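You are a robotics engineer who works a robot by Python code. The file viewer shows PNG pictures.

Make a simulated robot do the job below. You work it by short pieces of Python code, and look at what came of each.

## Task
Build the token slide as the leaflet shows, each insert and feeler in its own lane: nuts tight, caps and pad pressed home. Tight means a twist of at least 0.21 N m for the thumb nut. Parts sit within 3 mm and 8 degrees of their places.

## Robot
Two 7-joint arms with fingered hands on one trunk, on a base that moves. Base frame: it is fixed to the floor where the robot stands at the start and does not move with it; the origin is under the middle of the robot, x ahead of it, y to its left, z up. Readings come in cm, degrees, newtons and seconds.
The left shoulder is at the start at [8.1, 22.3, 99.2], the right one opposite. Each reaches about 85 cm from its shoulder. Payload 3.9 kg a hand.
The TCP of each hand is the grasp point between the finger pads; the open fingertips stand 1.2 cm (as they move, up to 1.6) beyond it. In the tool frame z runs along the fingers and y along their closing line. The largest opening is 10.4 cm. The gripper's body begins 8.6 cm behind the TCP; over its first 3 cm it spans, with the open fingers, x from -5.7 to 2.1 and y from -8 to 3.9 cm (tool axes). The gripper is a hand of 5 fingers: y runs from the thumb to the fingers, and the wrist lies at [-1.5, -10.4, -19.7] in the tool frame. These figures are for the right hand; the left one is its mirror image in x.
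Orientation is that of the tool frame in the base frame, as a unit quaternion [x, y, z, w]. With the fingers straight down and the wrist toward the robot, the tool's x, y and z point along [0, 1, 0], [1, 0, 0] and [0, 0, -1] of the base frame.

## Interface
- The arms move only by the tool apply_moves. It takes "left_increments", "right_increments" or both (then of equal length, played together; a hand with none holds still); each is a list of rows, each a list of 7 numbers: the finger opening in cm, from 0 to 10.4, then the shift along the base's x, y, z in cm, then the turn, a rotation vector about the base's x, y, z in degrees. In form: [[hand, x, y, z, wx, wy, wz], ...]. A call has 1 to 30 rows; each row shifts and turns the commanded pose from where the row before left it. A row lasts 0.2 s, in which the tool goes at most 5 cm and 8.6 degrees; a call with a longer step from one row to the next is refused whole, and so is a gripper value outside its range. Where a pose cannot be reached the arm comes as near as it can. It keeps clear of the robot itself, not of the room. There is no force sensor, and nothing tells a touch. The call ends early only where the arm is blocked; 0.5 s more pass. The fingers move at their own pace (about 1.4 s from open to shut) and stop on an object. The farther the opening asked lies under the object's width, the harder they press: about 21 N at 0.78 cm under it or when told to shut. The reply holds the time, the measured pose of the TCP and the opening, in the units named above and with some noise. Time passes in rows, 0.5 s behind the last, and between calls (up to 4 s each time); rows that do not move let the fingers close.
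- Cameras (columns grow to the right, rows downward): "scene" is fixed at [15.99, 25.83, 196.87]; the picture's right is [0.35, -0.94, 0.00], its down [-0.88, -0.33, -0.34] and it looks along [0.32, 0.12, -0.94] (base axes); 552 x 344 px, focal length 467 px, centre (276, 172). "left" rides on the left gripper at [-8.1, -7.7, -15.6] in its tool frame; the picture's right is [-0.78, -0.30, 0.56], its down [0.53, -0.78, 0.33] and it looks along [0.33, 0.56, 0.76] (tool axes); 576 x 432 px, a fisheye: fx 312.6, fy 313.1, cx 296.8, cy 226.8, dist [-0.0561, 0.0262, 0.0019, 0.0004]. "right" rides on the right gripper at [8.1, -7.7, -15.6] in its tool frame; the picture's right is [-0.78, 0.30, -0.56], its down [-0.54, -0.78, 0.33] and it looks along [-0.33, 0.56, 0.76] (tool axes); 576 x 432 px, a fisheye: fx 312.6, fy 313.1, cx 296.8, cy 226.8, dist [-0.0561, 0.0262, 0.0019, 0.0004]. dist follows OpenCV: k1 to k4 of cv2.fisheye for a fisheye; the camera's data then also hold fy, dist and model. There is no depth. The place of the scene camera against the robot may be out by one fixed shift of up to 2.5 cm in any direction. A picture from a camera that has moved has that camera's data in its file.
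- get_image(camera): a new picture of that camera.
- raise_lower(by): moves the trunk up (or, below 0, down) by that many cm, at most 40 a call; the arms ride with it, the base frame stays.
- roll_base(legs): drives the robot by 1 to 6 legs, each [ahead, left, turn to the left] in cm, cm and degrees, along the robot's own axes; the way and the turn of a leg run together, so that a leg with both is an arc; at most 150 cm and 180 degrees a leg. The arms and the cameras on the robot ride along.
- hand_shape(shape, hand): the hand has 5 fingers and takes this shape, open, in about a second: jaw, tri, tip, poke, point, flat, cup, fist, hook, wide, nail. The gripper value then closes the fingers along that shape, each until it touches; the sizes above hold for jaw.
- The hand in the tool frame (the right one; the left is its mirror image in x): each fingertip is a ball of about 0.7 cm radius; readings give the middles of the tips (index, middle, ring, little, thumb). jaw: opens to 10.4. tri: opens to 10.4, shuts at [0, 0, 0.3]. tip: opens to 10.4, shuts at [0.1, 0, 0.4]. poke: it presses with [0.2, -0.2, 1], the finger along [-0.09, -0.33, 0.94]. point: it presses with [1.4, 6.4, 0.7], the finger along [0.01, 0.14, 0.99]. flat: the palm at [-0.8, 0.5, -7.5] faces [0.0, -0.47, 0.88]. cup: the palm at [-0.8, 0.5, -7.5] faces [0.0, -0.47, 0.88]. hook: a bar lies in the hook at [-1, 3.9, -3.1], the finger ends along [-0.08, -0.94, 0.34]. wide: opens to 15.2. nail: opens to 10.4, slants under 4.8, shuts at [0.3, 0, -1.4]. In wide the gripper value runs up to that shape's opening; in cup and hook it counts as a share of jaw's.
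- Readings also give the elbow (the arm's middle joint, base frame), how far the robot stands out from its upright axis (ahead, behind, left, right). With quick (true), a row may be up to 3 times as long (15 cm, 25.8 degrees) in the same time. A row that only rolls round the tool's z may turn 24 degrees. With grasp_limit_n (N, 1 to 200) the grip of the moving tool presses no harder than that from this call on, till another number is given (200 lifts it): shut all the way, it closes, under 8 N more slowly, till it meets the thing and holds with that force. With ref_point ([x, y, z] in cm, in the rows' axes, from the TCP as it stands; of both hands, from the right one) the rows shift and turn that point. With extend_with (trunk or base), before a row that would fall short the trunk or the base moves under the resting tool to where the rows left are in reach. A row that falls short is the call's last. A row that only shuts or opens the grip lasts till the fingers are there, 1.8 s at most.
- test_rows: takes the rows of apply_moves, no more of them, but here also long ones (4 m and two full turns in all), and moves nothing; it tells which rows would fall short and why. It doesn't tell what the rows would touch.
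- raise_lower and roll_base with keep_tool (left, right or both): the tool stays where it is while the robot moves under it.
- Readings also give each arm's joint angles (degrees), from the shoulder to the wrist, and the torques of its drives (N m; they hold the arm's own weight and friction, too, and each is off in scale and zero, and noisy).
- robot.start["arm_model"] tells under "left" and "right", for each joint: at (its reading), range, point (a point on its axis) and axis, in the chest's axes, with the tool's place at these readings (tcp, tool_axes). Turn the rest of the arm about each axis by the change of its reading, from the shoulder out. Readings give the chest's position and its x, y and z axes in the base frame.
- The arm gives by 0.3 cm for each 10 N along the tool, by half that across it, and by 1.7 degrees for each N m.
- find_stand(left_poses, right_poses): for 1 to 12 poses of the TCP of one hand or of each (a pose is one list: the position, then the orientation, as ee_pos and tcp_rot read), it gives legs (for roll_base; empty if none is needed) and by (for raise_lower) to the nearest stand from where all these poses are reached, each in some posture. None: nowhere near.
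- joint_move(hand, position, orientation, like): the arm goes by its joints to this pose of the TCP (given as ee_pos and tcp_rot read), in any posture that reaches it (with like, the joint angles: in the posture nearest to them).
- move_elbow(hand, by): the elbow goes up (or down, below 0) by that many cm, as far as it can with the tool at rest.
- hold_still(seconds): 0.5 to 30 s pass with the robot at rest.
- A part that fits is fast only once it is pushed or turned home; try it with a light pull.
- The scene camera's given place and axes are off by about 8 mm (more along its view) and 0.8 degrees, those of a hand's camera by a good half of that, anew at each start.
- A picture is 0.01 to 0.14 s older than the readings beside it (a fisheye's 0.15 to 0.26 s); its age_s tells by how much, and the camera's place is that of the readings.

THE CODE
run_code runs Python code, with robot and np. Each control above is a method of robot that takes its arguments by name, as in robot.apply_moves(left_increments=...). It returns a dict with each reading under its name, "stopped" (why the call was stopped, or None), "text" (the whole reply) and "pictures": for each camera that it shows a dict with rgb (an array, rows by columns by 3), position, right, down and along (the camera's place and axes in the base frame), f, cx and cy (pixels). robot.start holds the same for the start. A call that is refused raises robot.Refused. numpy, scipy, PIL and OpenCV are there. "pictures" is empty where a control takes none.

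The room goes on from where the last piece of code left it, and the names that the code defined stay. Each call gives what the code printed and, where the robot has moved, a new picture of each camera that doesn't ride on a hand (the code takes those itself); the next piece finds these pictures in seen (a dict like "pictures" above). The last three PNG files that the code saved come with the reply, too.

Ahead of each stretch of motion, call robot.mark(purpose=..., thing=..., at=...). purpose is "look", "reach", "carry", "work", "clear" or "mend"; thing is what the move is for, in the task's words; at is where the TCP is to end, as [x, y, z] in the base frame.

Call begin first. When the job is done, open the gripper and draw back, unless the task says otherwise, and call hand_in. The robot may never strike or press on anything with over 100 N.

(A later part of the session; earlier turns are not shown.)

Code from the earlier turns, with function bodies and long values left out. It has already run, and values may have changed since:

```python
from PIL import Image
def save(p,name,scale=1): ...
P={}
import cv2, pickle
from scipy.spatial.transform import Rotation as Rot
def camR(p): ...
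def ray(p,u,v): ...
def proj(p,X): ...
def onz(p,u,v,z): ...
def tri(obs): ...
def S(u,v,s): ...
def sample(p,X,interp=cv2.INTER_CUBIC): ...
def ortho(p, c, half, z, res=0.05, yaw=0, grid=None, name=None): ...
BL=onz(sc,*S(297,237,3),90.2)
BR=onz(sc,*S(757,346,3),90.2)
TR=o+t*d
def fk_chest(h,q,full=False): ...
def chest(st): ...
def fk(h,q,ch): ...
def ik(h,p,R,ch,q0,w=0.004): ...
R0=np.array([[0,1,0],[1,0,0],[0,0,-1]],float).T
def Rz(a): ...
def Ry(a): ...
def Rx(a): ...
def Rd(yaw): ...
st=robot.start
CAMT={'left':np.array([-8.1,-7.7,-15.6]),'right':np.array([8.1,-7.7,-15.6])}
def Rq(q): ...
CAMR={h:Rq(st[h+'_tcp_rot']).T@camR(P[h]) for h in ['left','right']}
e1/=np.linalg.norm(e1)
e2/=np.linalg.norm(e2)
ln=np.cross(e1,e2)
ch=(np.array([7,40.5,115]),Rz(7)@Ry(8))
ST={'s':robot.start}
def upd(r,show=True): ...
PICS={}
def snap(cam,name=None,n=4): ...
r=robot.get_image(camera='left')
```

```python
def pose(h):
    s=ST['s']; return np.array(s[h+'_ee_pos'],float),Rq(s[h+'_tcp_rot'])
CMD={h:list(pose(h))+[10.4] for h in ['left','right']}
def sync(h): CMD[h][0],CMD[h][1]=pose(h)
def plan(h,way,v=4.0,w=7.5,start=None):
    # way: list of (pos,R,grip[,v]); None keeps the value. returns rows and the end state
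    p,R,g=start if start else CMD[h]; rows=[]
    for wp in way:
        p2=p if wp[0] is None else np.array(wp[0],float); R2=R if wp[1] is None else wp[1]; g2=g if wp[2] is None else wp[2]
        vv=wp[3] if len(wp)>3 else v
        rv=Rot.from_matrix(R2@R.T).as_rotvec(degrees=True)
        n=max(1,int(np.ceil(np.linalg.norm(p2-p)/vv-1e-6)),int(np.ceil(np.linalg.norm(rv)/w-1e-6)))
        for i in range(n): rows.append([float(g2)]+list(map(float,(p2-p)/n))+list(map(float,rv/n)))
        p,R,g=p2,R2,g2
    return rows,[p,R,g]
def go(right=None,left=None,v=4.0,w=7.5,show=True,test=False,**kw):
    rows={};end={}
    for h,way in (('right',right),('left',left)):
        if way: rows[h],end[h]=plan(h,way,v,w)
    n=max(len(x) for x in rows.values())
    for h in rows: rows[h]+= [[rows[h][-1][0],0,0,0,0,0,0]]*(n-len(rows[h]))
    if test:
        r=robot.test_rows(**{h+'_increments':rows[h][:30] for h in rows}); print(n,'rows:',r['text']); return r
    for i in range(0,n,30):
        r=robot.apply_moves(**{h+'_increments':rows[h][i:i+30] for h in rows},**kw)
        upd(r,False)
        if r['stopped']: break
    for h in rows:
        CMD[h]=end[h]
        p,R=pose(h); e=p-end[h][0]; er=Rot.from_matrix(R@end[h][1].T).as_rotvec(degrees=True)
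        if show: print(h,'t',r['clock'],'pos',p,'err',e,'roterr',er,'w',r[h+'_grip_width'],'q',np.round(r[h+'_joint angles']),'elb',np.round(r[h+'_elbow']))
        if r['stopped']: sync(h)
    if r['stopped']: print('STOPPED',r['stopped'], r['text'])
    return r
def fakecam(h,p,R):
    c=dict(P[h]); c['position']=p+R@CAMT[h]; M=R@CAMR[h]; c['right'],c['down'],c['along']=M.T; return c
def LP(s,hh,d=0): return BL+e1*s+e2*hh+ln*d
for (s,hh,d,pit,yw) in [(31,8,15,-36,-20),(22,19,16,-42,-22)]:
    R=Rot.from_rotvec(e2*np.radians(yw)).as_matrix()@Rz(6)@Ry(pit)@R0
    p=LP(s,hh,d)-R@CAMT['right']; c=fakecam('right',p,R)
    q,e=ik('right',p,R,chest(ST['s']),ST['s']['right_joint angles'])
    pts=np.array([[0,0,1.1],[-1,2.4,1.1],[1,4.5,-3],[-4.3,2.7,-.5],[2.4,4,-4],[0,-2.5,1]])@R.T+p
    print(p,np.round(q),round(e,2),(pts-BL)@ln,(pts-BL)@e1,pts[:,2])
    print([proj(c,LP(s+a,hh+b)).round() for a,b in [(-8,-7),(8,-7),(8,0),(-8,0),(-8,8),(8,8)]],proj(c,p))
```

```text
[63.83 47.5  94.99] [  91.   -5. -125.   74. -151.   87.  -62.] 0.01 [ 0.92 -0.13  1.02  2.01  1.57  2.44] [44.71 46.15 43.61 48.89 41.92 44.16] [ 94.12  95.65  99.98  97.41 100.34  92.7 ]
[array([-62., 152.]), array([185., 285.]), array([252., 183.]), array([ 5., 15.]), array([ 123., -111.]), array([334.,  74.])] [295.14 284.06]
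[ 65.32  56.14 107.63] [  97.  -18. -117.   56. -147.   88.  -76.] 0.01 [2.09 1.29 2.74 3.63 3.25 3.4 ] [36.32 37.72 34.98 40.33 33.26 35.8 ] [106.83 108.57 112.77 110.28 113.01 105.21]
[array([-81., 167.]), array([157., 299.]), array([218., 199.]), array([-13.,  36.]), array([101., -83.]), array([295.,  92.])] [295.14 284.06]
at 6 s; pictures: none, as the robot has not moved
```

```python
MASKR=(np.array([(700,700),(760,560),(830,470),(970,415),(1300,680),(1440,690),(1440,1080),(1100,1080),(720,820)])/2.5).astype(np.float32)
HP=np.array([[0,0,1.1],[-1,2.4,1.1],[1,4.5,-3],[-4.3,2.7,-.5],[2.4,4,-4],[0,-2.5,1],[-5.8,4,-5],[-5.8,-5,-10],[2,-7,-9],[8.1,-7.7,-13]])
def best_view(roi,seed=0):
    from scipy.optimize import differential_evolution
    X=np.array([LP(a,b) for a,b in roi]); cen=X.mean(0)
    def mk(x):
        R=Rz(6+x[3])@Ry(x[4])@R0@Rz(x[5]); return cen+e1*x[0]+e2*x[1]+ln*x[2]-R@CAMT['right'],R
    def f(x):
        p,R=mk(x); c=fakecam('right',p,R); uv=proj(c,X); pen=0
        pen+=np.maximum(0,12-uv).sum()+np.maximum(0,uv-[564,420]).sum()+np.maximum(0,np.linalg.norm(uv-[297,227],axis=1)-305).sum()
        pen+=sum(max(0,cv2.pointPolygonTest(MASKR,(float(a),float(b)),True)+5) for a,b in uv)
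        H=HP@R.T+p; d=(H-BL)@ln; s=(H-BL)@e1
        pen+=30*np.maximum(0,2.5-np.maximum(d,s-42)).sum()+30*np.maximum(0,97.5-H[:,2]).sum()
        dist=np.linalg.norm(X-c['position'],axis=1); cs=((c['position']-X)@ln)/dist
        return np.mean(dist/np.sqrt(cs))+pen*.2+0.01*abs(x[5])+0.01*abs(x[4])
    r=differential_evolution(f,[(-10,10),(-8,10),(10,25),(-30,30),(-50,-5),(-15,15)],seed=seed,maxiter=80,tol=1e-3,polish=False)
    p,R=mk(r.x); q,e=ik('right',p,R,chest(ST['s']),ST['s']['right_joint angles'])
    print(r.x,round(r.fun,1),p,np.round(q),round(e,2)); return p,R
VA=best_view([(25,1.5),(40,1.5),(40,8),(25,8),(25,15),(39,15),(32,1.5)])
VB=best_view([(16,17),(24,17),(39,17),(39,25),(24,25),(16,25),(17,10),(31,10)])
go(right=[(VB[0],VB[1],2.0)],test=True)
```

```text
[ -8.12   3.52  15.26 -28.1  -49.51   2.73] 22.8 [ 62.75  52.41 100.17] [  88.  -19. -125.   58. -152.  100.  -57.] 0.01
[ -9.25   0.63  17.29 -29.19 -44.82   9.07] 25.6 [ 60.67  59.58 106.53] [  88.  -20. -104.   57. -161.  104.  -67.] 2.88
8 rows: right hand would fall short: row 8 (row 8: joint 2, 5 at its end (1 is at the shoulder); short by 1.3 cm and 3.0 degrees; no clear posture reaches the last pose from here; it does with the base 7.1 cm ahead and 7.1 to the left; it does with the tool turned by [11.0, 5.0, 9.0] degrees about the base axes; with extend_with the robot looks for a place from which the rows are in reach)
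right fingertips at the last pose, as now bent (base frame): [[64.6, 57.4, 110.6], [63.9, 55.9, 110.4], [62.8, 54.5, 110.5], [60.7, 53.8, 111.6], [57.4, 61.8, 102.5]]
at 6 s; pictures: scene
```

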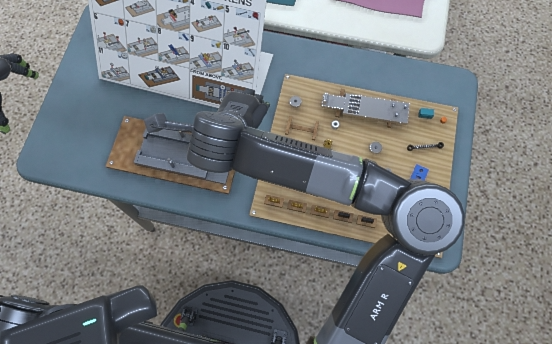

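```python
import inspect
def best_view(roi,seed=0,yl=-8):
    from scipy.optimize import differential_evolution
    X=np.array([LP(a,b) for a,b in roi]); cen=X.mean(0)
    def mk(x):
        R=Rz(6+x[3])@Ry(x[4])@R0@Rz(x[5]); return cen+e1*x[0]+e2*x[1]+ln*x[2]-R@CAMT['right'],R
    def f(x):
        p,R=mk(x); c=fakecam('right',p,R); uv=proj(c,X); pen=0
        pen+=np.maximum(0,12-uv).sum()+np.maximum(0,uv-[564,420]).sum()+np.maximum(0,np.linalg.norm(uv-[297,227],axis=1)-305).sum()
        pen+=sum(max(0,cv2.pointPolygonTest(MASKR,(float(a),float(b)),True)+5) for a,b in uv)
        H=HP@R.T+p; d=(H-BL)@ln; s=(H-BL)@e1
        pen+=30*np.maximum(0,2.5-np.maximum(d,s-42)).sum()+30*np.maximum(0,97.5-H[:,2]).sum()
        dist=np.linalg.norm(X-c['position'],axis=1); cs=((c['position']-X)@ln)/dist
        return np.mean(dist/np.sqrt(cs))+pen*.2+0.01*abs(x[5])+0.01*abs(x[4])
    r=differential_evolution(f,[(-10,10),(-8,10),(10,25),(yl,30),(-50,-5),(-15,15)],seed=seed,maxiter=80,tol=1e-3,polish=False)
    p,R=mk(r.x); q,e=ik('right',p,R,chest(ST['s']),ST['s']['right_joint angles'])
    print(r.x,round(r.fun,1),p,np.round(q),round(e,2)); return p,R
VA=best_view([(25,1.5),(40,1.5),(40,8),(25,8),(25,13),(32,13),(32,1.5)],yl=-14)
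VB=best_view([(16,17),(24,17),(38,17),(38,23),(24,24),(16,24),(17,11),(31,11)],yl=-10)
go(right=[(VB[0],VB[1],2.0),(VA[0],VA[1],2.0)],test=True)
```

```text
[ -3.49   4.58  17.87 -13.93 -49.48  13.32] 22.3 [ 62.59  50.93 100.07] [  93.  -12. -128.   73. -154.   97.  -43.] 0.01
[ -1.87   0.9   20.6   -9.13 -39.03  12.01] 24.7 [ 61.46  56.43 105.63] [ 100.  -12. -118.   73. -145.   89.  -57.] 0.01
8 rows: every row is in reach
right fingertips at the last pose, as now bent (base frame): [[66.5, 49.5, 104.5], [66.1, 47.8, 104.2], [65.3, 46.3, 104.1], [63.4, 45.1, 105.0], [59.3, 52.6, 95.8]]
at 6 s; pictures: scene
```

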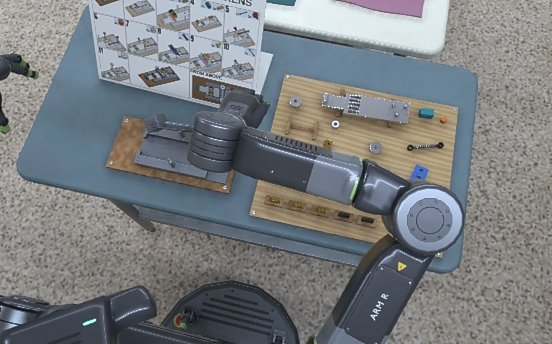

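```python
robot.mark(purpose='look',thing='leaflet',at=list(VB[0]))
go(right=[(VB[0],VB[1],2.0)],v=3.2,w=6.5)
p=snap('right','rB',8)
def leaf(p,s0,s1,h0,h1,res=0.02,name=None,sharp=1.0):
    a=np.arange(s0,s1,res); b=np.arange(h1,h0,-res); A,B=np.meshgrid(a,b)
    X=BL+A[...,None]*e1+B[...,None]*e2
    q=dict(p); q['rgb']=sharpen(p['rgb'],sharp)
    im=Image.fromarray(sample(q,X,cv2.INTER_LANCZOS4))
    if name: im.save(name)
    return im
def sharpen(a,k=1.0,s=1.0):
    a=a.astype(np.float32); return np.clip(a+k*(a-cv2.GaussianBlur(a,(0,0),s)),0,255).astype(np.uint8)
leaf(p,6,42,8,30,0.022,'a.png')
save(p,'right.png',2)
```

```text
right t 8.8 pos [ 61.58  56.32 105.92] err [ 0.12 -0.11  0.29] roterr [-0.03 -0.2   0.12] w 1.9 q [  92.   -7. -105.   77. -159.   96.  -65.] elb [ 39.  28. 122.]
at 9 s; pictures: scene, a.png, right.png
```

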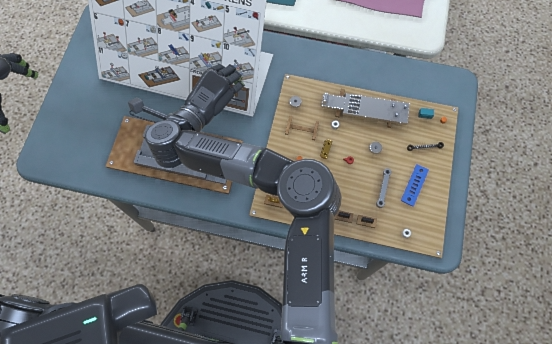

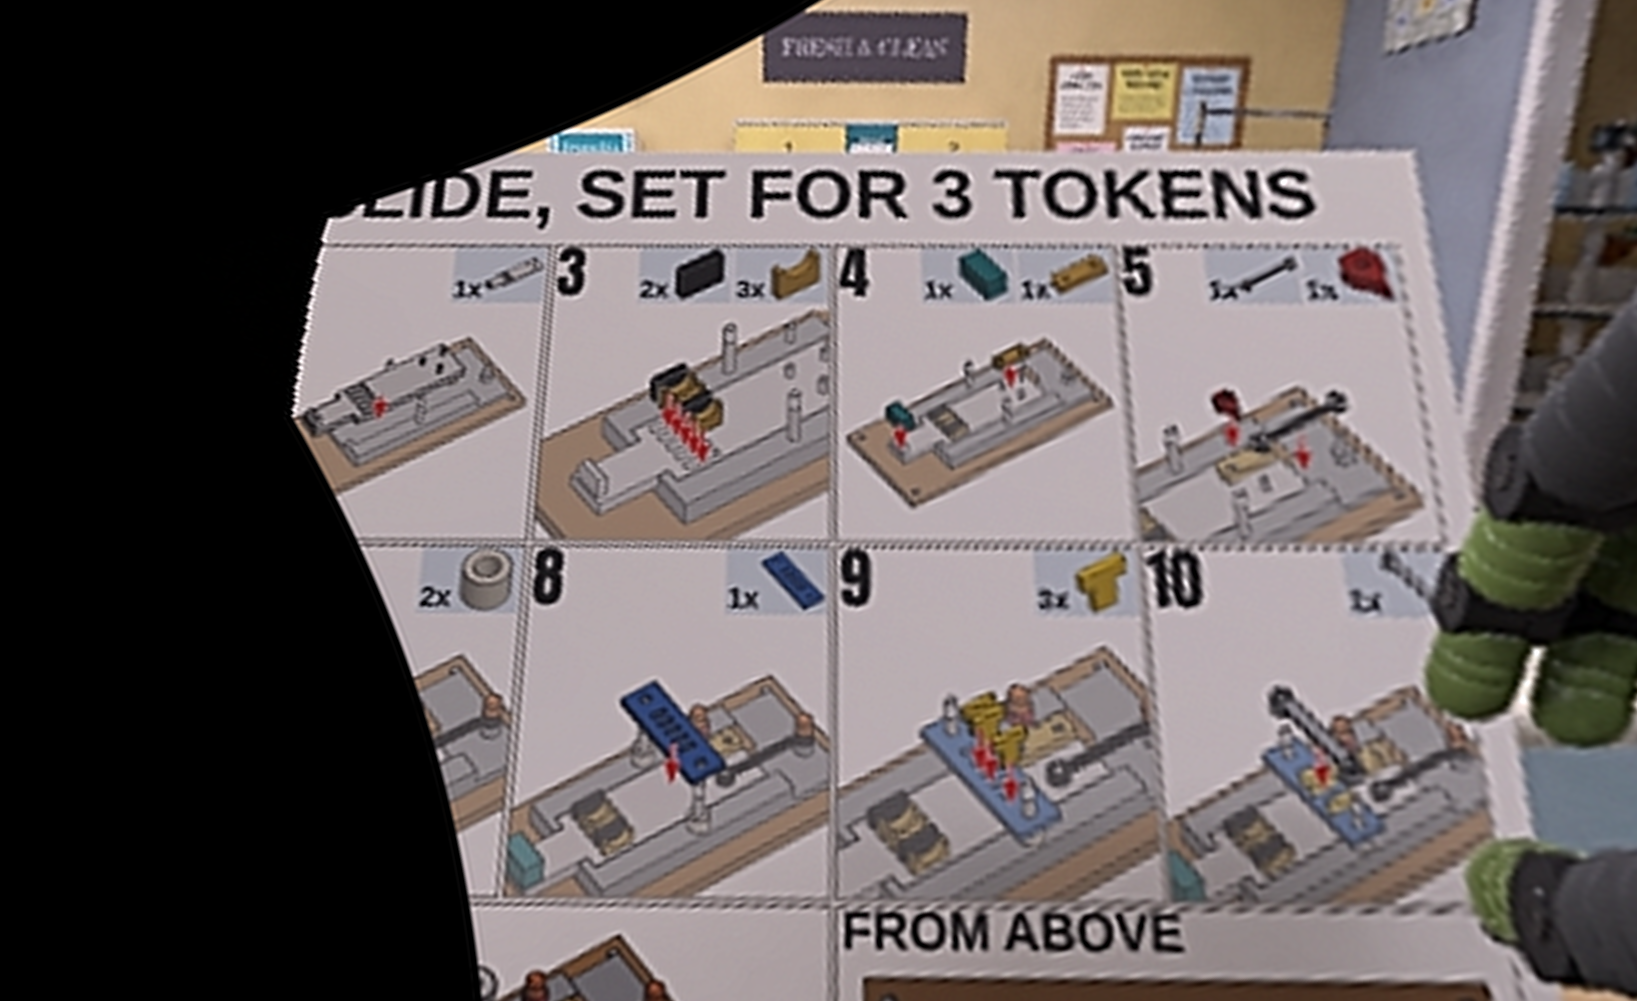

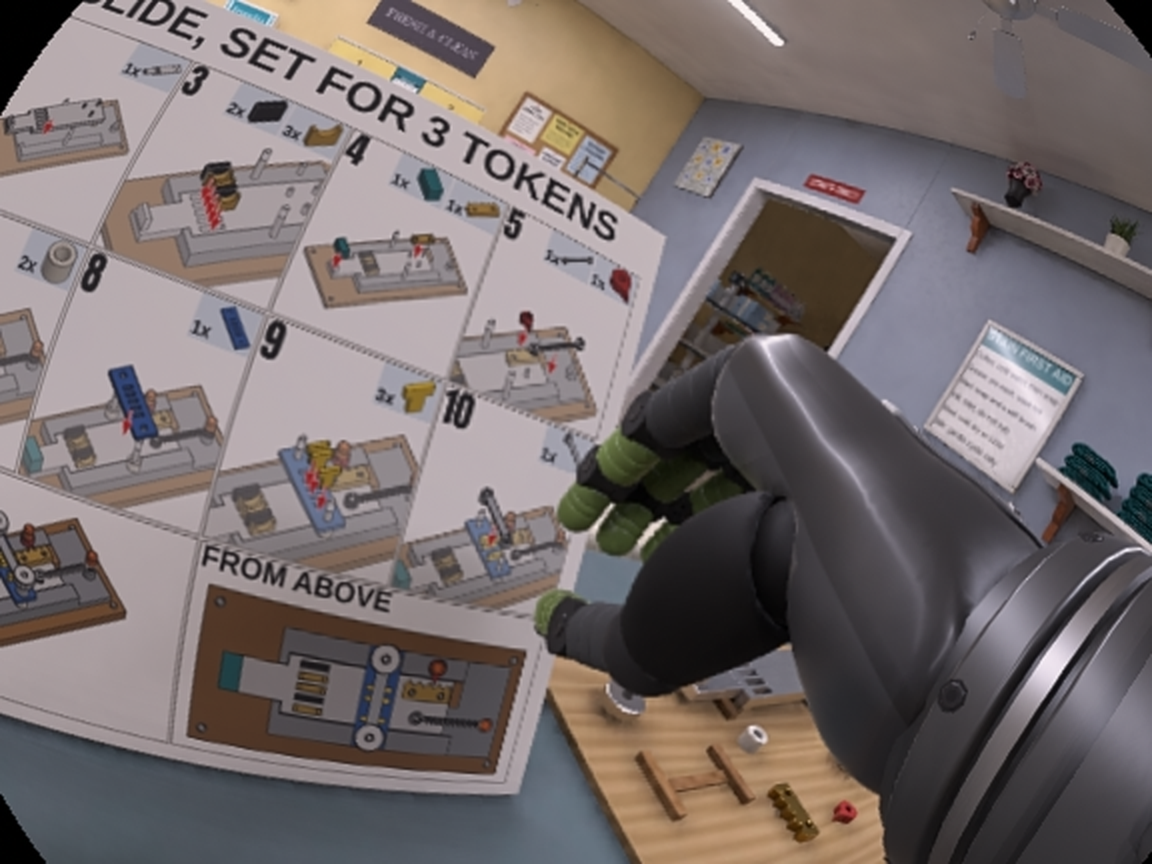

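```python
p=snap('right','rB',24)
leaf(p,23,42,0,9.5,0.012,'a.png',1.2)
leaf(p,16,38,17.5,25,0.0125,'b.png',1.2)
leaf(p,16,39,9.5,18.2,0.013,'c.png',1.2)
```

```text
at 9 s; pictures: a.png, b.png, c.png
```

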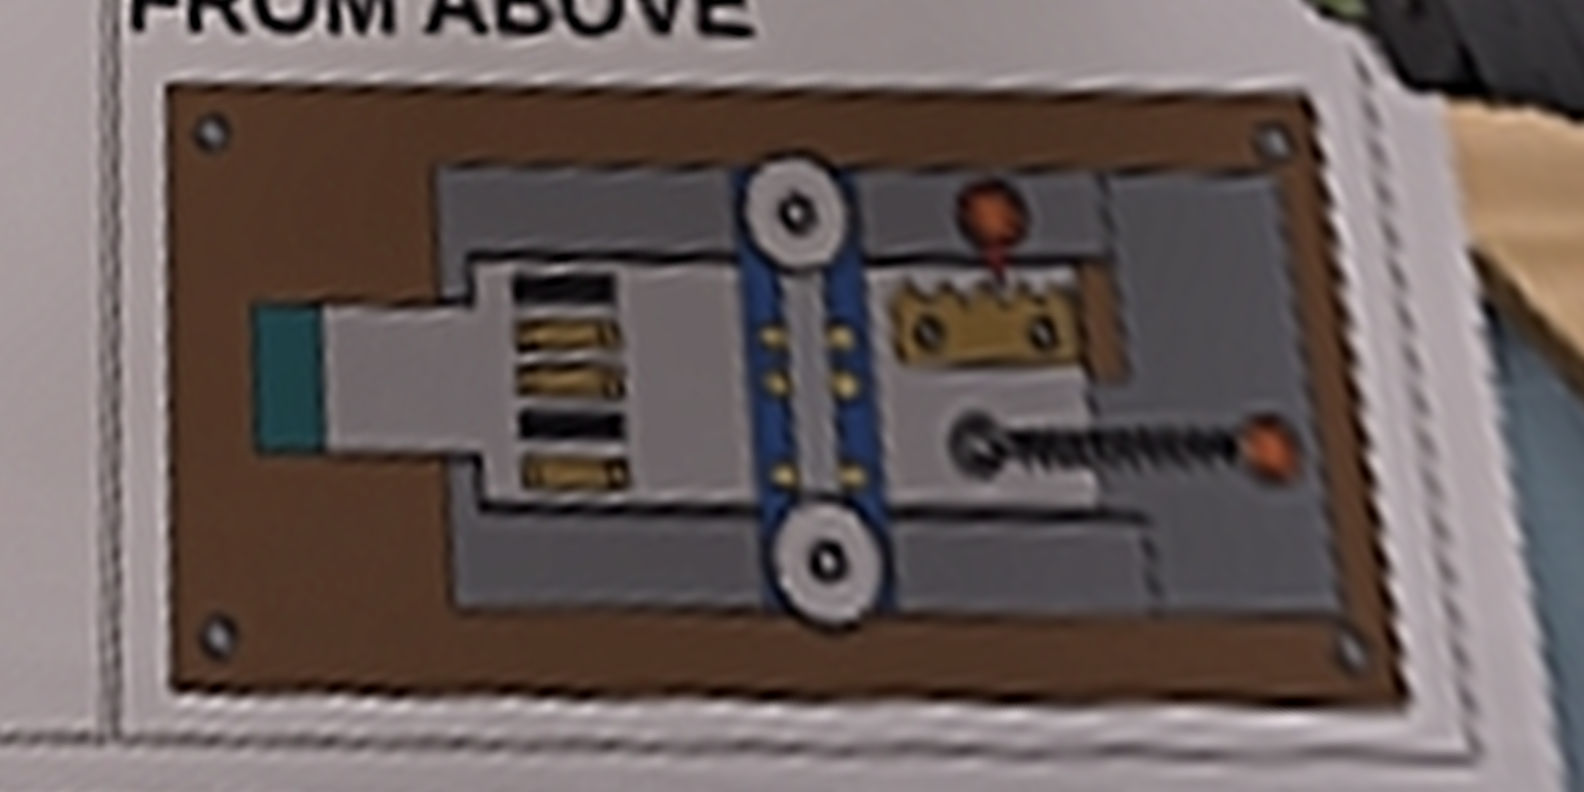

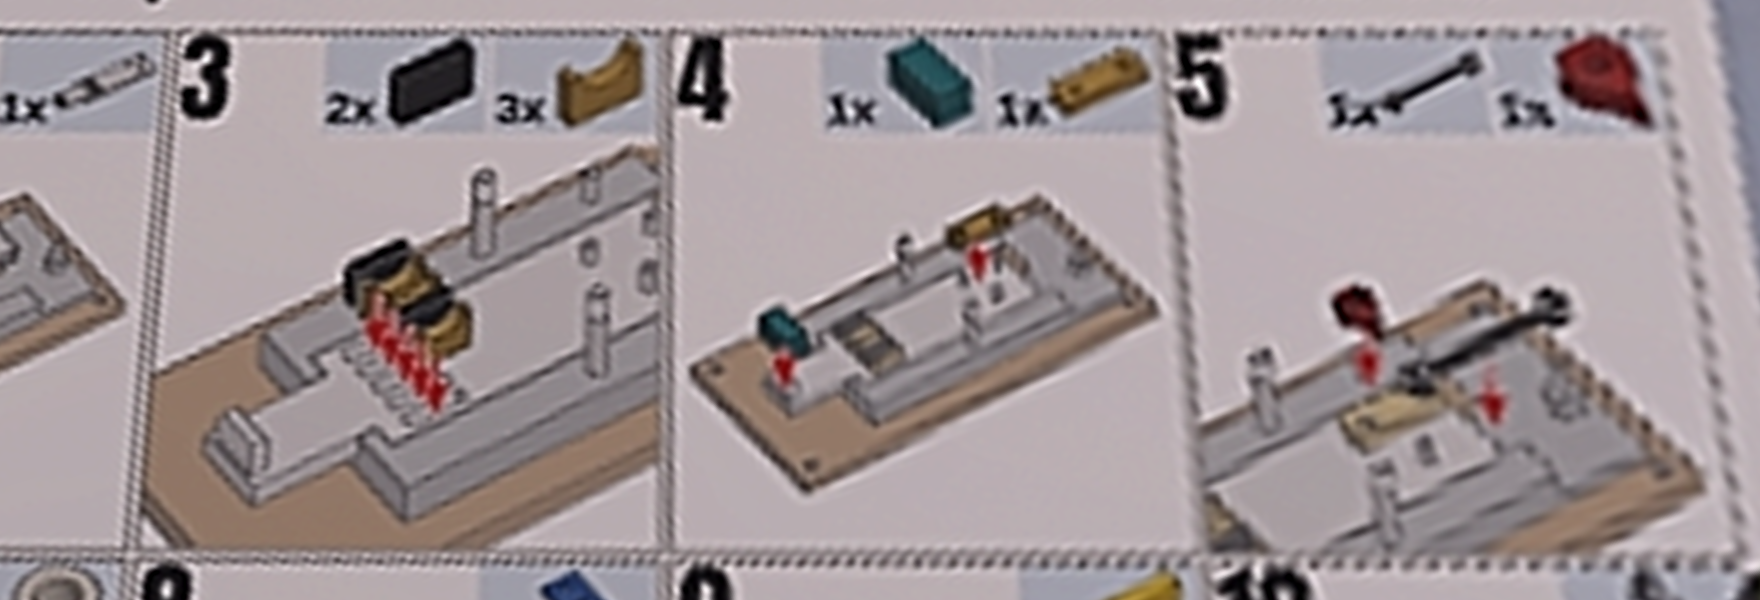

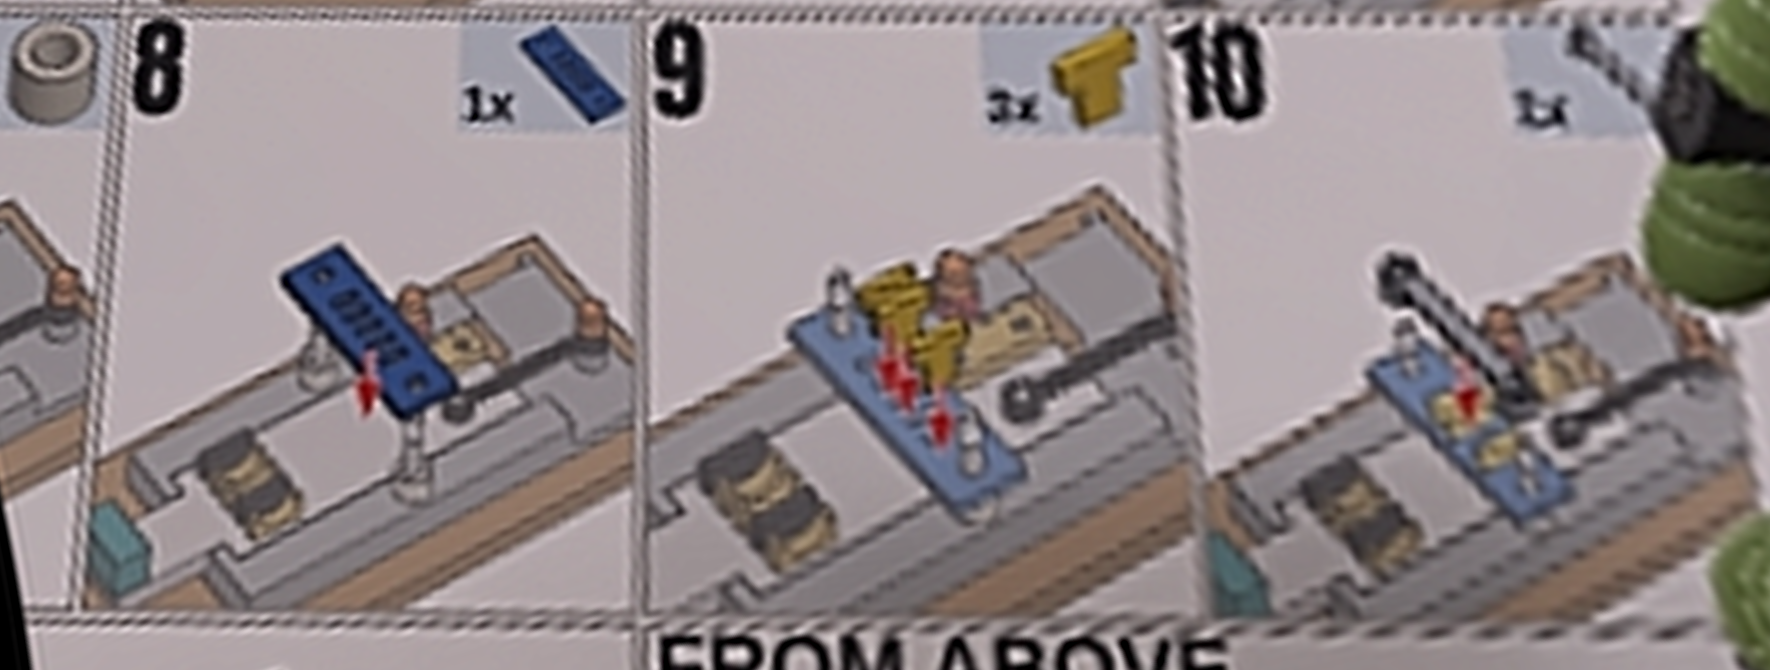

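```python
leaf(PICS['l1'],0,25,0,28,0.022,'a.png',1.5)
leaf(PICS['rB'],8,25,0,26,0.018,'b.png',1.2)
p=snap('scene','s2',16); save(dict(rgb=sharpen(p['rgb'],.5)),'c.png',3)
```

```text
at 9 s; pictures: a.png, b.png, c.png
```

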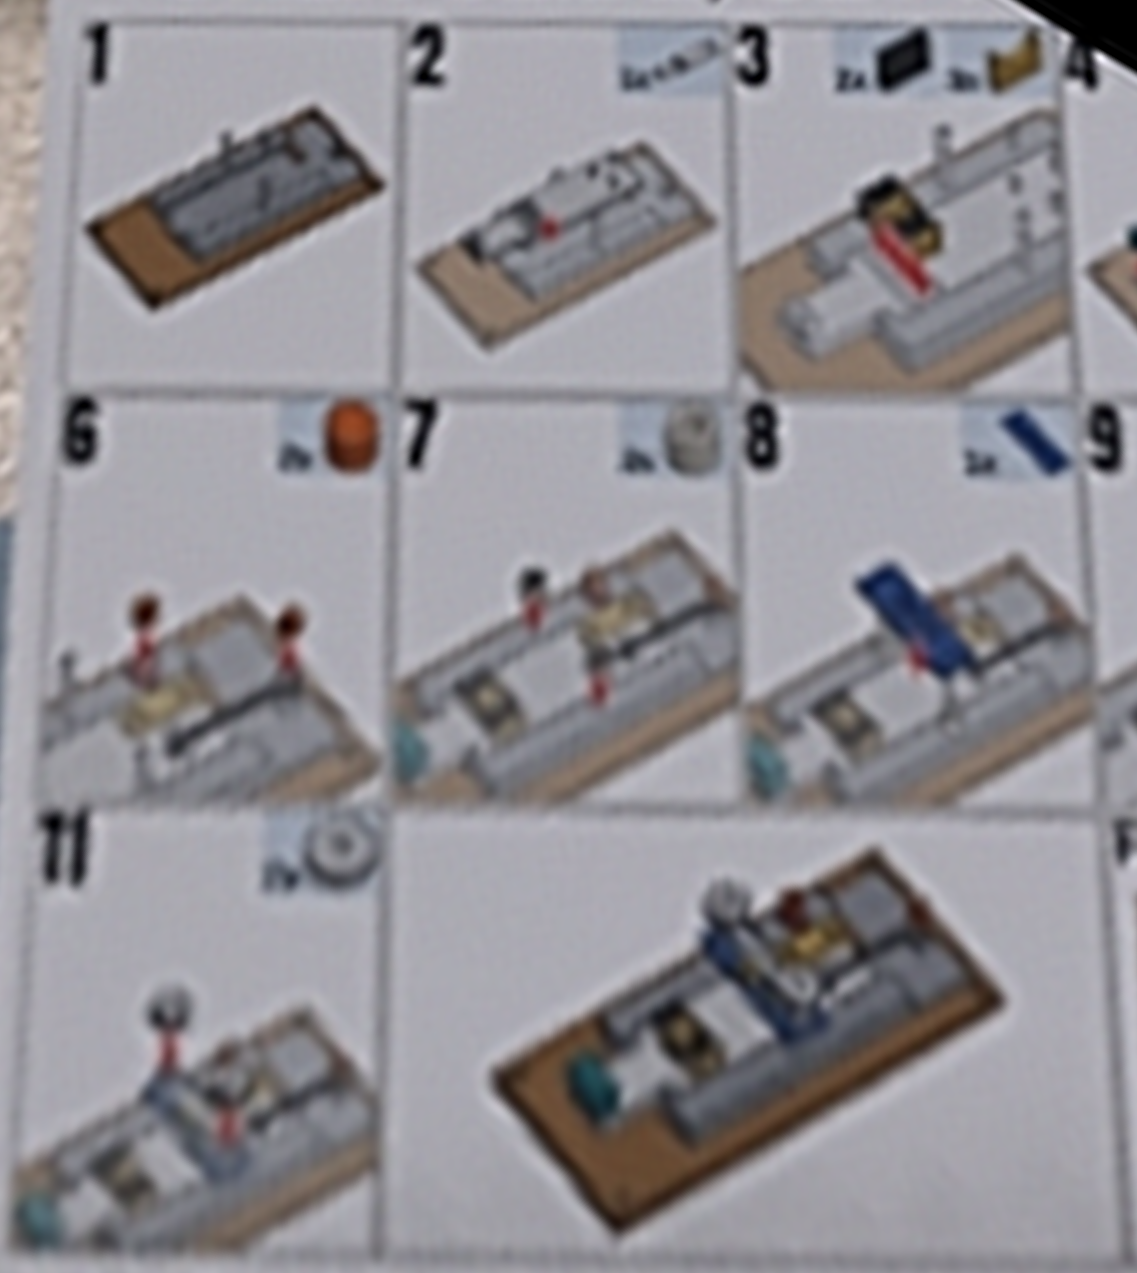

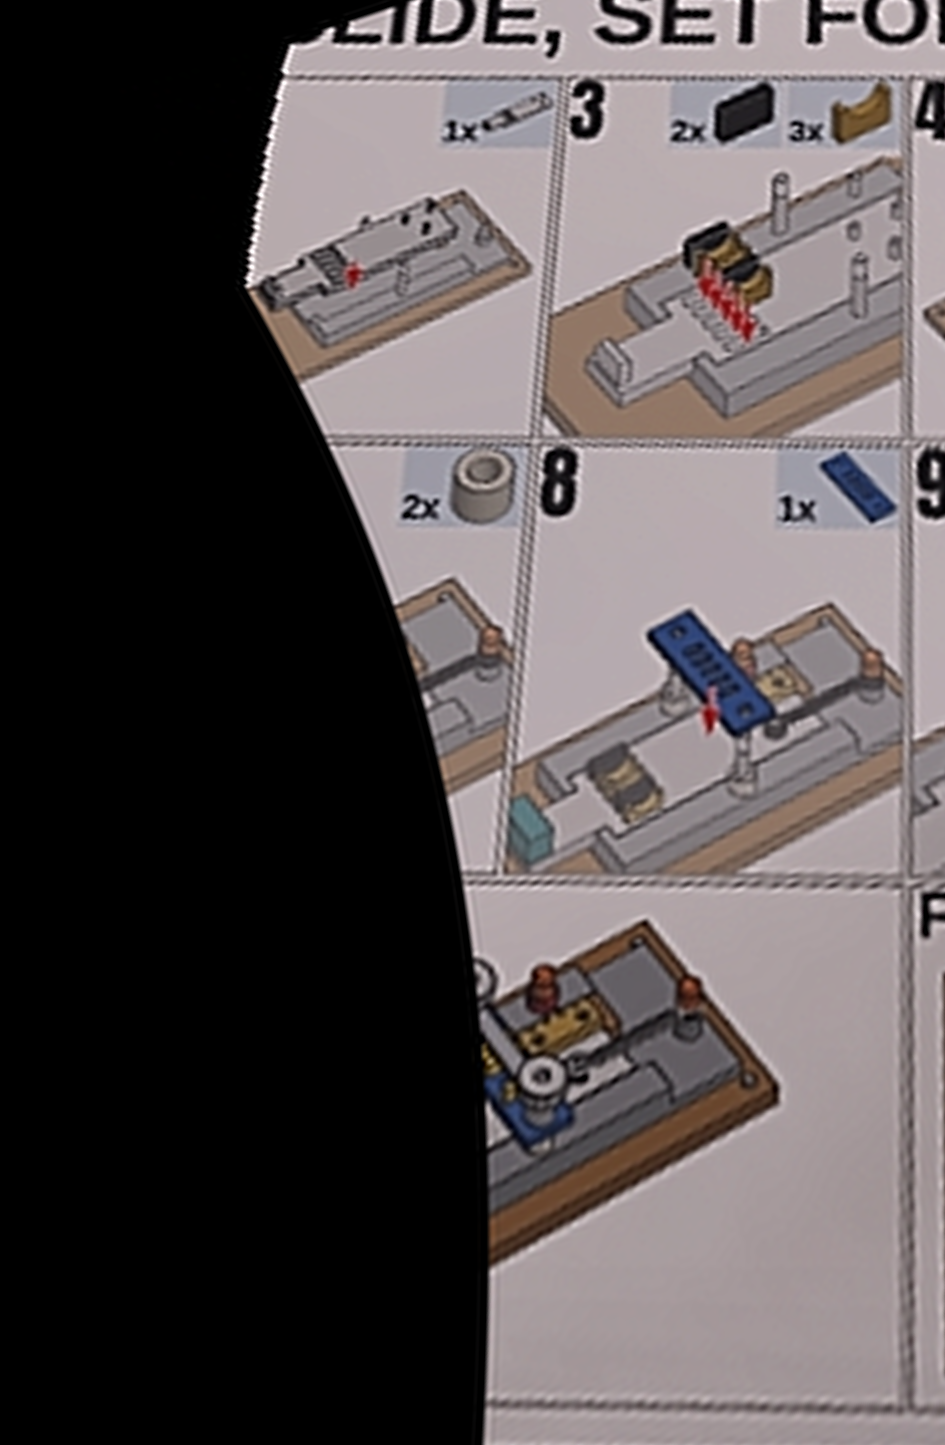

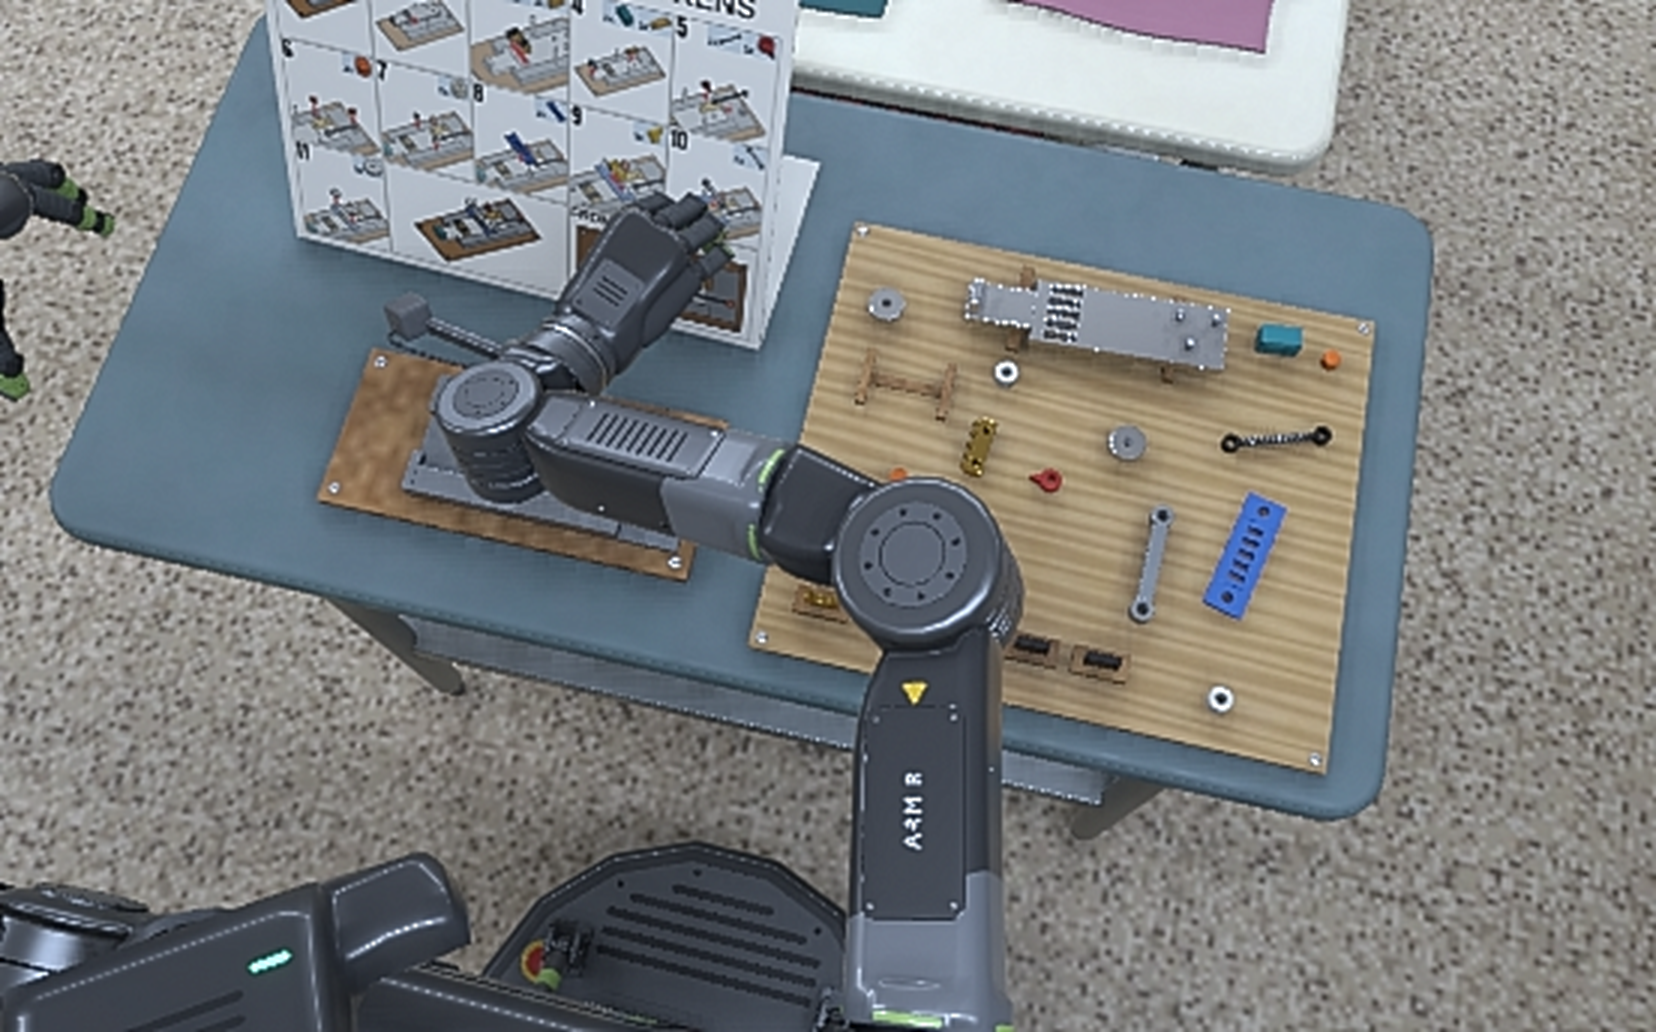

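```python
sc=PICS['s2']
print('legs on floor',onz(sc,*S(452,688,3),0),onz(sc,*S(1085,832,3),0))
for z in [20,40,60,80]: print(z,onz(sc,*S(415,645,3),z),onz(sc,*S(1100,802,3),z))
ch0=chest(ST['s']); print(fk('right',ST['s']['right_joint angles'],ch0)[0],ST['s']['right_ee_pos'])
need=[('slideP',(75,26,94),9),('slideT',(47,68,95),7),('padP',(79,9,93),9),('padT',(45.5,77,97),97),('capP',(79,4.6,92),-15),('insT',(44,70,95),7),('insT2',(44,70,95),97),
('insP',(44,36,93),97),('insP2',(47,14,93),97),('rackP',(61,30,92),90),('spr',(70,7,92),25),('blue',(60,7,92),85),('link',(57,14,92),95),('nutT',(43,64,97),7),('nutT2',(43,64,97),110),('nutT3',(51,65,97),7),('nutT4',(51,65,97),110),('spP',(48,6,92),40)]
for (bx,by,hd) in [(3.5,40.8,7.1),(10,42,7),(12,42,10),(12,40,15),(14,44,7),(10,38,20)]:
    ch=(np.array([bx,by,122.1])+Rz(hd)@[-2.7,0,0]+[0.8,0.8,0],Rz(hd))
    s=''
    for nm,pp,yaw in need:
        q,e=ik('right',pp,Rd(yaw),ch,[70,30,-70,80,-70,70,yaw]);
        if e>.15:
            q2,e2_=ik('right',pp,Rd(yaw),ch,[90,0,-90,70,-130,60,yaw-110]); e=min(e,e2_)
        s+=' %s:%s'%(nm,'ok(%d,%d)'%(q[1],q[3]) if e<.15 else '%.1f!'%e)
    print((bx,by,hd),s)
```

```text
legs on floor [38.68 91.93  0.  ] [51.09  1.21  0.  ]
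20 [39.82 92.19 20.  ] [51.71  3.04 20.  ]
40 [37.13 84.69 40.  ] [47.67  5.62 40.  ]
60 [34.43 77.19 60.  ] [43.63  8.2  60.  ]
80 [31.74 69.68 80.  ] [39.6  10.77 80.  ]
[ 60.93  55.67 106.17] [61.58, 56.32, 105.92]
(3.5, 40.8, 7.1)  slideP:ok(28,54) slideT:ok(-19,65) padP:2.4! padT:2.4! capP:ok(27,17) insT:1.0! insT2:ok(-11,57) insP:ok(47,107) insP2:ok(71,95) rackP:ok(36,63) spr:ok(51,57) blue:ok(54,52) link:ok(55,67) nutT:ok(-13,83) nutT2:ok(-1,69) nutT3:ok(-14,66) nutT4:ok(-12,37) spP:ok(88,107)
(10, 42, 7)  slideP:ok(40,78) slideT:ok(-19,79) padP:ok(48,57) padT:0.3! capP:ok(49,58) insT:0.8! insT2:ok(-9,76) insP:ok(53,121) insP2:ok(81,108) rackP:ok(47,84) spr:ok(62,77) blue:ok(68,73) link:ok(66,85) nutT:ok(-15,95) nutT2:ok(1,86) nutT3:ok(-12,82) nutT4:ok(-1,65) spP:ok(118,117)
(12, 42, 10)  slideP:ok(48,87) slideT:ok(-17,83) padP:ok(58,68) padT:ok(-16,61) capP:ok(58,69) insT:0.2! insT2:ok(-16,83) insP:ok(55,128) insP2:ok(89,114) rackP:ok(54,93) spr:0.3! blue:ok(76,81) link:ok(74,93) nutT:ok(-14,98) nutT2:ok(0,92) nutT3:ok(-10,87) nutT4:ok(2,74) spP:ok(118,122)
(12, 40, 15)  slideP:ok(53,92) slideT:ok(-16,81) padP:ok(65,76) padT:ok(-16,60) capP:ok(65,77) insT:ok(-19,79) insT2:ok(-16,82) insP:ok(53,131) insP2:ok(100,120) rackP:ok(59,98) spr:0.6! blue:ok(83,88) link:ok(81,99) nutT:ok(-14,96) nutT2:ok(-1,92) nutT3:ok(-9,86) nutT4:ok(5,75) spP:ok(119,127)
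(14, 44, 7)  slideP:ok(48,89) slideT:ok(-18,89) padP:ok(57,69) padT:ok(-18,68) capP:ok(58,70) insT:0.4! insT2:ok(-19,88) insP:ok(57,130) insP2:ok(89,114) rackP:ok(55,95) spr:ok(68,85) blue:ok(75,81) link:ok(74,93) nutT:ok(-16,103) nutT2:ok(-3,97) nutT3:ok(-11,92) nutT4:ok(3,79) spP:ok(117,121)
(10, 38, 20)  slideP:ok(56,91) slideT:ok(-13,77) padP:ok(69,77) padT:ok(-12,55) capP:ok(69,77) insT:ok(-18,74) insT2:ok(-13,79) insP:ok(52,130) insP2:ok(103,121) rackP:ok(62,97) spr:0.3! blue:ok(88,90) link:ok(84,100) nutT:ok(-11,93) nutT2:ok(1,89) nutT3:ok(-6,82) nutT4:ok(8,71) spP:ok(120,129)
at 9 s; pictures: none, as the robot has not moved
```

```python
for (bx,by,hd) in [(12,47,12),(13,49,8),(12,45,16),(12,49,14),(13,52,10)]:
    ch=(np.array([bx,by,122.1])+Rz(hd)@[-2.7,0,0]+[0.7,0.7,0],Rz(hd))
    s=''
    for nm,pp,yaw in need:
        q,e=ik('right',pp,Rd(yaw),ch,[70,30,-70,80,-70,70,yaw]);
        if e>.15:
            q2,e2_=ik('right',pp,Rd(yaw),ch,[90,0,-90,70,-130,60,yaw-110]); e=min(e,e2_)
        s+=' %s:%s'%(nm,'ok(%d,%d,%d)'%(q[1],q[3],q[6]) if e<.15 else '%.1f!'%e)
    print((bx,by,hd),s)
print(robot.find_stand(right_poses=[list(map(float,pp))+list(Rot.from_matrix(Rd(y)).as_quat()) for nm,pp,y in need[:12]])['text'])
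```

```text
(12, 47, 12)  slideP:ok(57,89,-132) slideT:ok(-9,97,-62) padP:0.4! padT:ok(-13,77,159) capP:ok(64,66,-138) insT:ok(-14,95,-60) insT2:ok(-11,95,125) insP:ok(70,130,147) insP2:ok(100,110,87) rackP:ok(63,94,122) spr:ok(78,81,164) blue:ok(80,75,91) link:ok(80,89,95) nutT:ok(-7,110,-52) nutT2:ok(4,103,135) nutT3:ok(-1,99,-67) nutT4:ok(14,85,145) spP:ok(117,115,87)
(13, 49, 8)  slideP:ok(54,87,-135) slideT:ok(-10,100,-62) padP:1.1! padT:ok(-14,80,156) capP:ok(59,61,-143) insT:ok(-15,98,-60) insT2:ok(-12,97,123) insP:ok(69,129,142) insP2:ok(95,107,88) rackP:ok(60,91,119) spr:ok(74,77,159) blue:ok(75,70,89) link:ok(76,85,92) nutT:ok(-8,113,-52) nutT2:ok(4,105,138) nutT3:ok(-2,102,-67) nutT4:ok(12,87,143) spP:ok(115,112,92)
(12, 45, 16)  slideP:ok(61,93,-128) slideT:ok(-8,95,-61) padP:ok(70,72,-165) padT:ok(-13,76,158) capP:ok(70,73,-133) insT:ok(-13,92,-59) insT2:ok(-11,94,124) insP:ok(70,133,152) insP2:ok(105,115,87) rackP:ok(67,98,126) spr:ok(85,87,168) blue:ok(87,82,92) link:ok(86,94,96) nutT:ok(-7,108,-51) nutT2:ok(3,103,132) nutT3:ok(-1,98,-65) nutT4:ok(15,86,148) spP:ok(120,120,80)
(12, 49, 14)  slideP:ok(62,91,-135) slideT:ok(-5,102,-59) padP:0.9! padT:ok(-12,84,146) capP:ok(68,65,-142) insT:ok(-10,101,-56) insT2:ok(-7,100,114) insP:ok(77,131,142) insP2:ok(104,108,80) rackP:ok(68,95,119) spr:ok(82,80,159) blue:ok(84,73,87) link:ok(84,88,91) nutT:ok(-3,115,-49) nutT2:ok(22,108,167) nutT3:ok(2,105,-64) nutT4:ok(20,91,146) spP:ok(118,113,83)
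(13, 52, 10)  slideP:ok(60,88,-140) slideT:ok(-4,107,-58) padP:1.9! padT:ok(-12,89,141) capP:ok(63,59,-149) insT:ok(-10,106,-55) insT2:ok(-6,104,109) insP:ok(77,130,135) insP2:ok(101,104,78) rackP:ok(66,92,115) spr:ok(78,74,152) blue:ok(78,66,83) link:ok(80,83,87) nutT:ok(-3,120,-48) nutT2:ok(23,111,165) nutT3:ok(3,109,-63) nutT4:ok(20,94,145) spP:ok(115,107,87)
legs: [[7.5, 0.0, 0.0], [0.0, 0.0, 15.0]]
by: -10.0
at 9 s; pictures: scene
```

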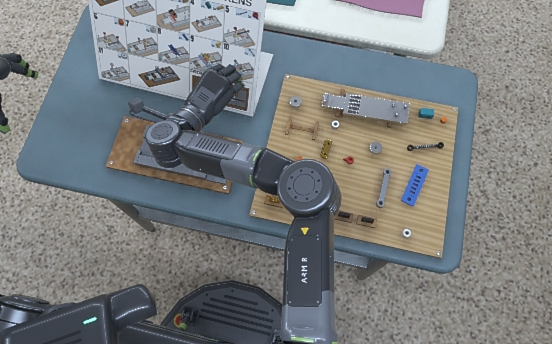

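```python
for (bx,by,hd) in [(12,46,15)]:
    ch=(np.array([bx,by,122.1])+Rz(hd)@[-2.7,0,0]+[0.7,0.7,0],Rz(hd))
    for nm,pp,yaw in need+[('nutT',(43,64,97),y) for y in (-20,40,70,140)]:
        q,e=ik('right',pp,Rd(yaw),ch,[70,30,-70,80,100,-70,100-1.7*yaw],w=0.01)
        print(nm,yaw,np.round(q),round(e,2),fk('right',q,ch)[2][3].round())
```

```text
slideP 9 [ 65.  60. -70.  93.  53. -60.  44.] 0.0 [ 43.   3. 115.]
slideT 7 [  90.   -6. -103.   97.   55.  -92.  115.] 0.01 [ 49.  38. 122.]
padP 9 [ 59.  67. -61.  70.  73. -50.   9.] 0.0 [ 39.  -0. 115.]
padT 97 [ 76.  -3. -83.  78.  77. -58.  -2.] 0.0 [ 49.  37. 115.]
capP -15 [ 61.  68. -67.  71.  58. -53.  40.] 0.0 [ 39.  -1. 116.]
insT 7 [  89.  -12. -103.   95.   56.  -94.  117.] 0.01 [ 48.  41. 121.]
insT2 97 [ 71.   9. -81.  96.  70. -61.   3.] 0.0 [ 50.  30. 111.]
insP 97 [ 47.  72. -63. 133.  89. -55. -30.] 0.01 [ 36.  -3. 114.]
insP2 97 [ 61. 101. -83. 113. 126. -60. -87.] 0.0 [ 24.  -8. 124.]
rackP 90 [ 50.  64. -56.  97. 102. -65. -53.] 0.0 [ 39.   0. 113.]
spr 25 [ 43.  83. -56.  85.  93. -42. -12.] 0.0 [ 32.  -5. 118.]
blue 85 [ 15.  82. -23.  80. 121. -75. -85.] 0.0 [ 31.  -6. 117.]
link 95 [ 35.  84. -48.  93. 122. -70. -84.] 0.0 [ 31.  -6. 118.]
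nutT 7 [  98.   -5. -106.  110.   62.  -92.  126.] 0.01 [ 49.  38. 126.]
nutT2 110 [ 72.  18. -79. 104.  82. -63. -12.] 0.0 [ 51.  25. 112.]
nutT3 7 [  94.    1. -103.  100.   57.  -89.  111.] 0.0 [ 51.  34. 124.]
nutT4 110 [ 73.  15. -77.  87.  90. -65. -29.] 0.0 [ 51.  26. 113.]
spP 40 [ 70. 118. -99. 119. 112. -31. -43.] 0.0 [ 15.  -8. 126.]
nutT -20 [ 102.  -13. -109.   99.   79.  -98.  146.] 0.01 [ 47.  42. 128.]
nutT 40 [ 87.   8. -98. 118.  47. -82.  90.] 0.0 [ 52.  30. 120.]
nutT 70 [ 75.  17. -86. 117.  51. -70.  47.] 0.0 [ 51.  25. 114.]
nutT 140 [ 75.  12. -81.  90. 104. -72. -51.] 0.0 [ 51.  28. 114.]
at 9 s; pictures: none, as the robot has not moved
```

```python
RL=Rz(-18)@Ry(-28)@R0
pL=np.array([32,82,108.])-RL@CAMT['left']
c=fakecam('left',pL,RL)
print(pL,[proj(c,x).round() for x in [(45,78,93),(52,72,92),(42,72,92),(47,64,93),(55,50,91),(42,49,91),(47,66,102)]])
ch=(np.array([12,46,122.1])+Rz(15)@[-2.7,0,0]+[0.7,0.7,0],Rz(15))
for chh in [chest(ST['s']),ch]:
    q,e=ik('left',pL,RL,chh,ST['s']['left_joint angles']); print(np.round(q),e,fk('left',q,chh)[2][[3,5]])
go(right=[((51,49,108),Rd(7),None)],left=[(pL,RL,1.0)],test=True)
```

```text
[47.93 85.34 97.84] [array([444., 272.]), array([445., 193.]), array([535., 234.]), array([532., 138.]), array([533.,  79.]), array([631.,  81.]), array([478.,  48.])]
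[  5.  52.   8. 100.  81. -48. -29.] 0.0003117787512457274 [[  1.86  88.84 102.22]
 [ 30.81  92.48 110.35]]
[  6.  79. -23. 118.  77. -16.  -4.] 0.0011510181065690509 [[  1.8   99.32 115.76]
 [ 30.82  92.48 110.35]]
7 rows: every row is in reach
left fingertips at the last pose, as now bent (base frame): [[52.8, 83.1, 100.6], [53.4, 84.7, 100.5], [53.9, 86.3, 100.9], [53.2, 88.1, 102.5], [43.1, 86.9, 95.2]]
right fingertips at the last pose, as now bent (base frame): [[52.7, 49.6, 107.9], [52.9, 48.0, 107.9], [53.2, 46.4, 108.3], [53.5, 44.9, 109.5], [49.3, 48.6, 108.0]]
at 9 s; pictures: scene
```

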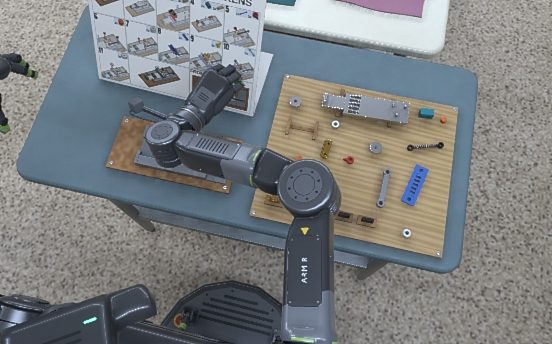

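```python
for yw,pt,C in [(-27,15,(30,82,110)),(-30,20,(30,83,109)),(-32,22,(30.5,84,109))]:
    RL=Rz(yw)@Ry(-pt)@R0
    pL=np.array(C)-RL@CAMT['left']
    c=fakecam('left',pL,RL)
    print(pL,[proj(c,x).round() for x in [(45,78,93),(52,72,92),(42,72,92),(47,64,93),(55,50,91),(42,49,91),(47,66,99)]])
    for chh in [chest(ST['s']),ch]:
        q,e=ik('left',pL,RL,chh,ST['s']['left_joint angles']); print(np.round(q),round(e,2),fk('left',q,chh)[2][[3,5]].ravel())
```

```text
[43.9  84.01 96.92] [array([375., 234.]), array([368., 163.]), array([453., 193.]), array([445., 106.]), array([446.,  49.]), array([537.,  48.]), array([407.,  66.])]
[  6.  65.   1. 102.  89. -54. -29.] 0.0 [  1.2   92.27 108.04  31.04  92.25 113.28]
[ -0.  74.  -7. 120.  86. -41. -17.] 0.0 [  1.4   98.5  112.8   31.04  92.25 113.27]
[44.94 83.73 96.97] [array([383., 247.]), array([374., 179.]), array([461., 202.]), array([449., 119.]), array([448.,  67.]), array([536.,  59.]), array([410.,  78.])]
[  7.  58.   4.  99.  92. -57. -37.] 0.0 [  1.95  90.7  105.04  31.34  93.31 111.94]
[ -2.  61.   1. 117.  88. -50. -28.] 0.0 [  1.66  95.85 106.41  31.34  93.31 111.94]
[45.8  83.99 97.42] [array([395., 252.]), array([382., 187.]), array([471., 206.]), array([456., 126.]), array([451.,  75.]), array([537.,  65.]), array([418.,  84.])]
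[ 10.  56.   4.  96.  94. -59. -42.] 0.0 [  3.05  90.2  104.28  32.11  94.31 111.8 ]
[  1.  58.   2. 114.  91. -53. -33.] 0.0 [  2.61  95.18 104.95  32.12  94.31 111.79]
at 9 s; pictures: none, as the robot has not moved
```

```python
robot.mark(purpose='look',thing='base of the token slide',at=[51,50,106])
go(right=[((51,50,106),Rd(7),None)],v=3.5,w=7)
p=snap('right','r2',12); save(dict(rgb=sharpen(p['rgb'],.6)),'right.png',2.5)
```

```text
right t 11.4 pos [ 51.09  49.79 106.2 ] err [ 0.09 -0.21  0.2 ] roterr [ 0.09 -0.08 -0.03] w 1.92 q [  98.   14.  -91.  100. -120.   86.  -93.] elb [ 40.  16. 126.]
at 11 s; pictures: scene, right.png
```

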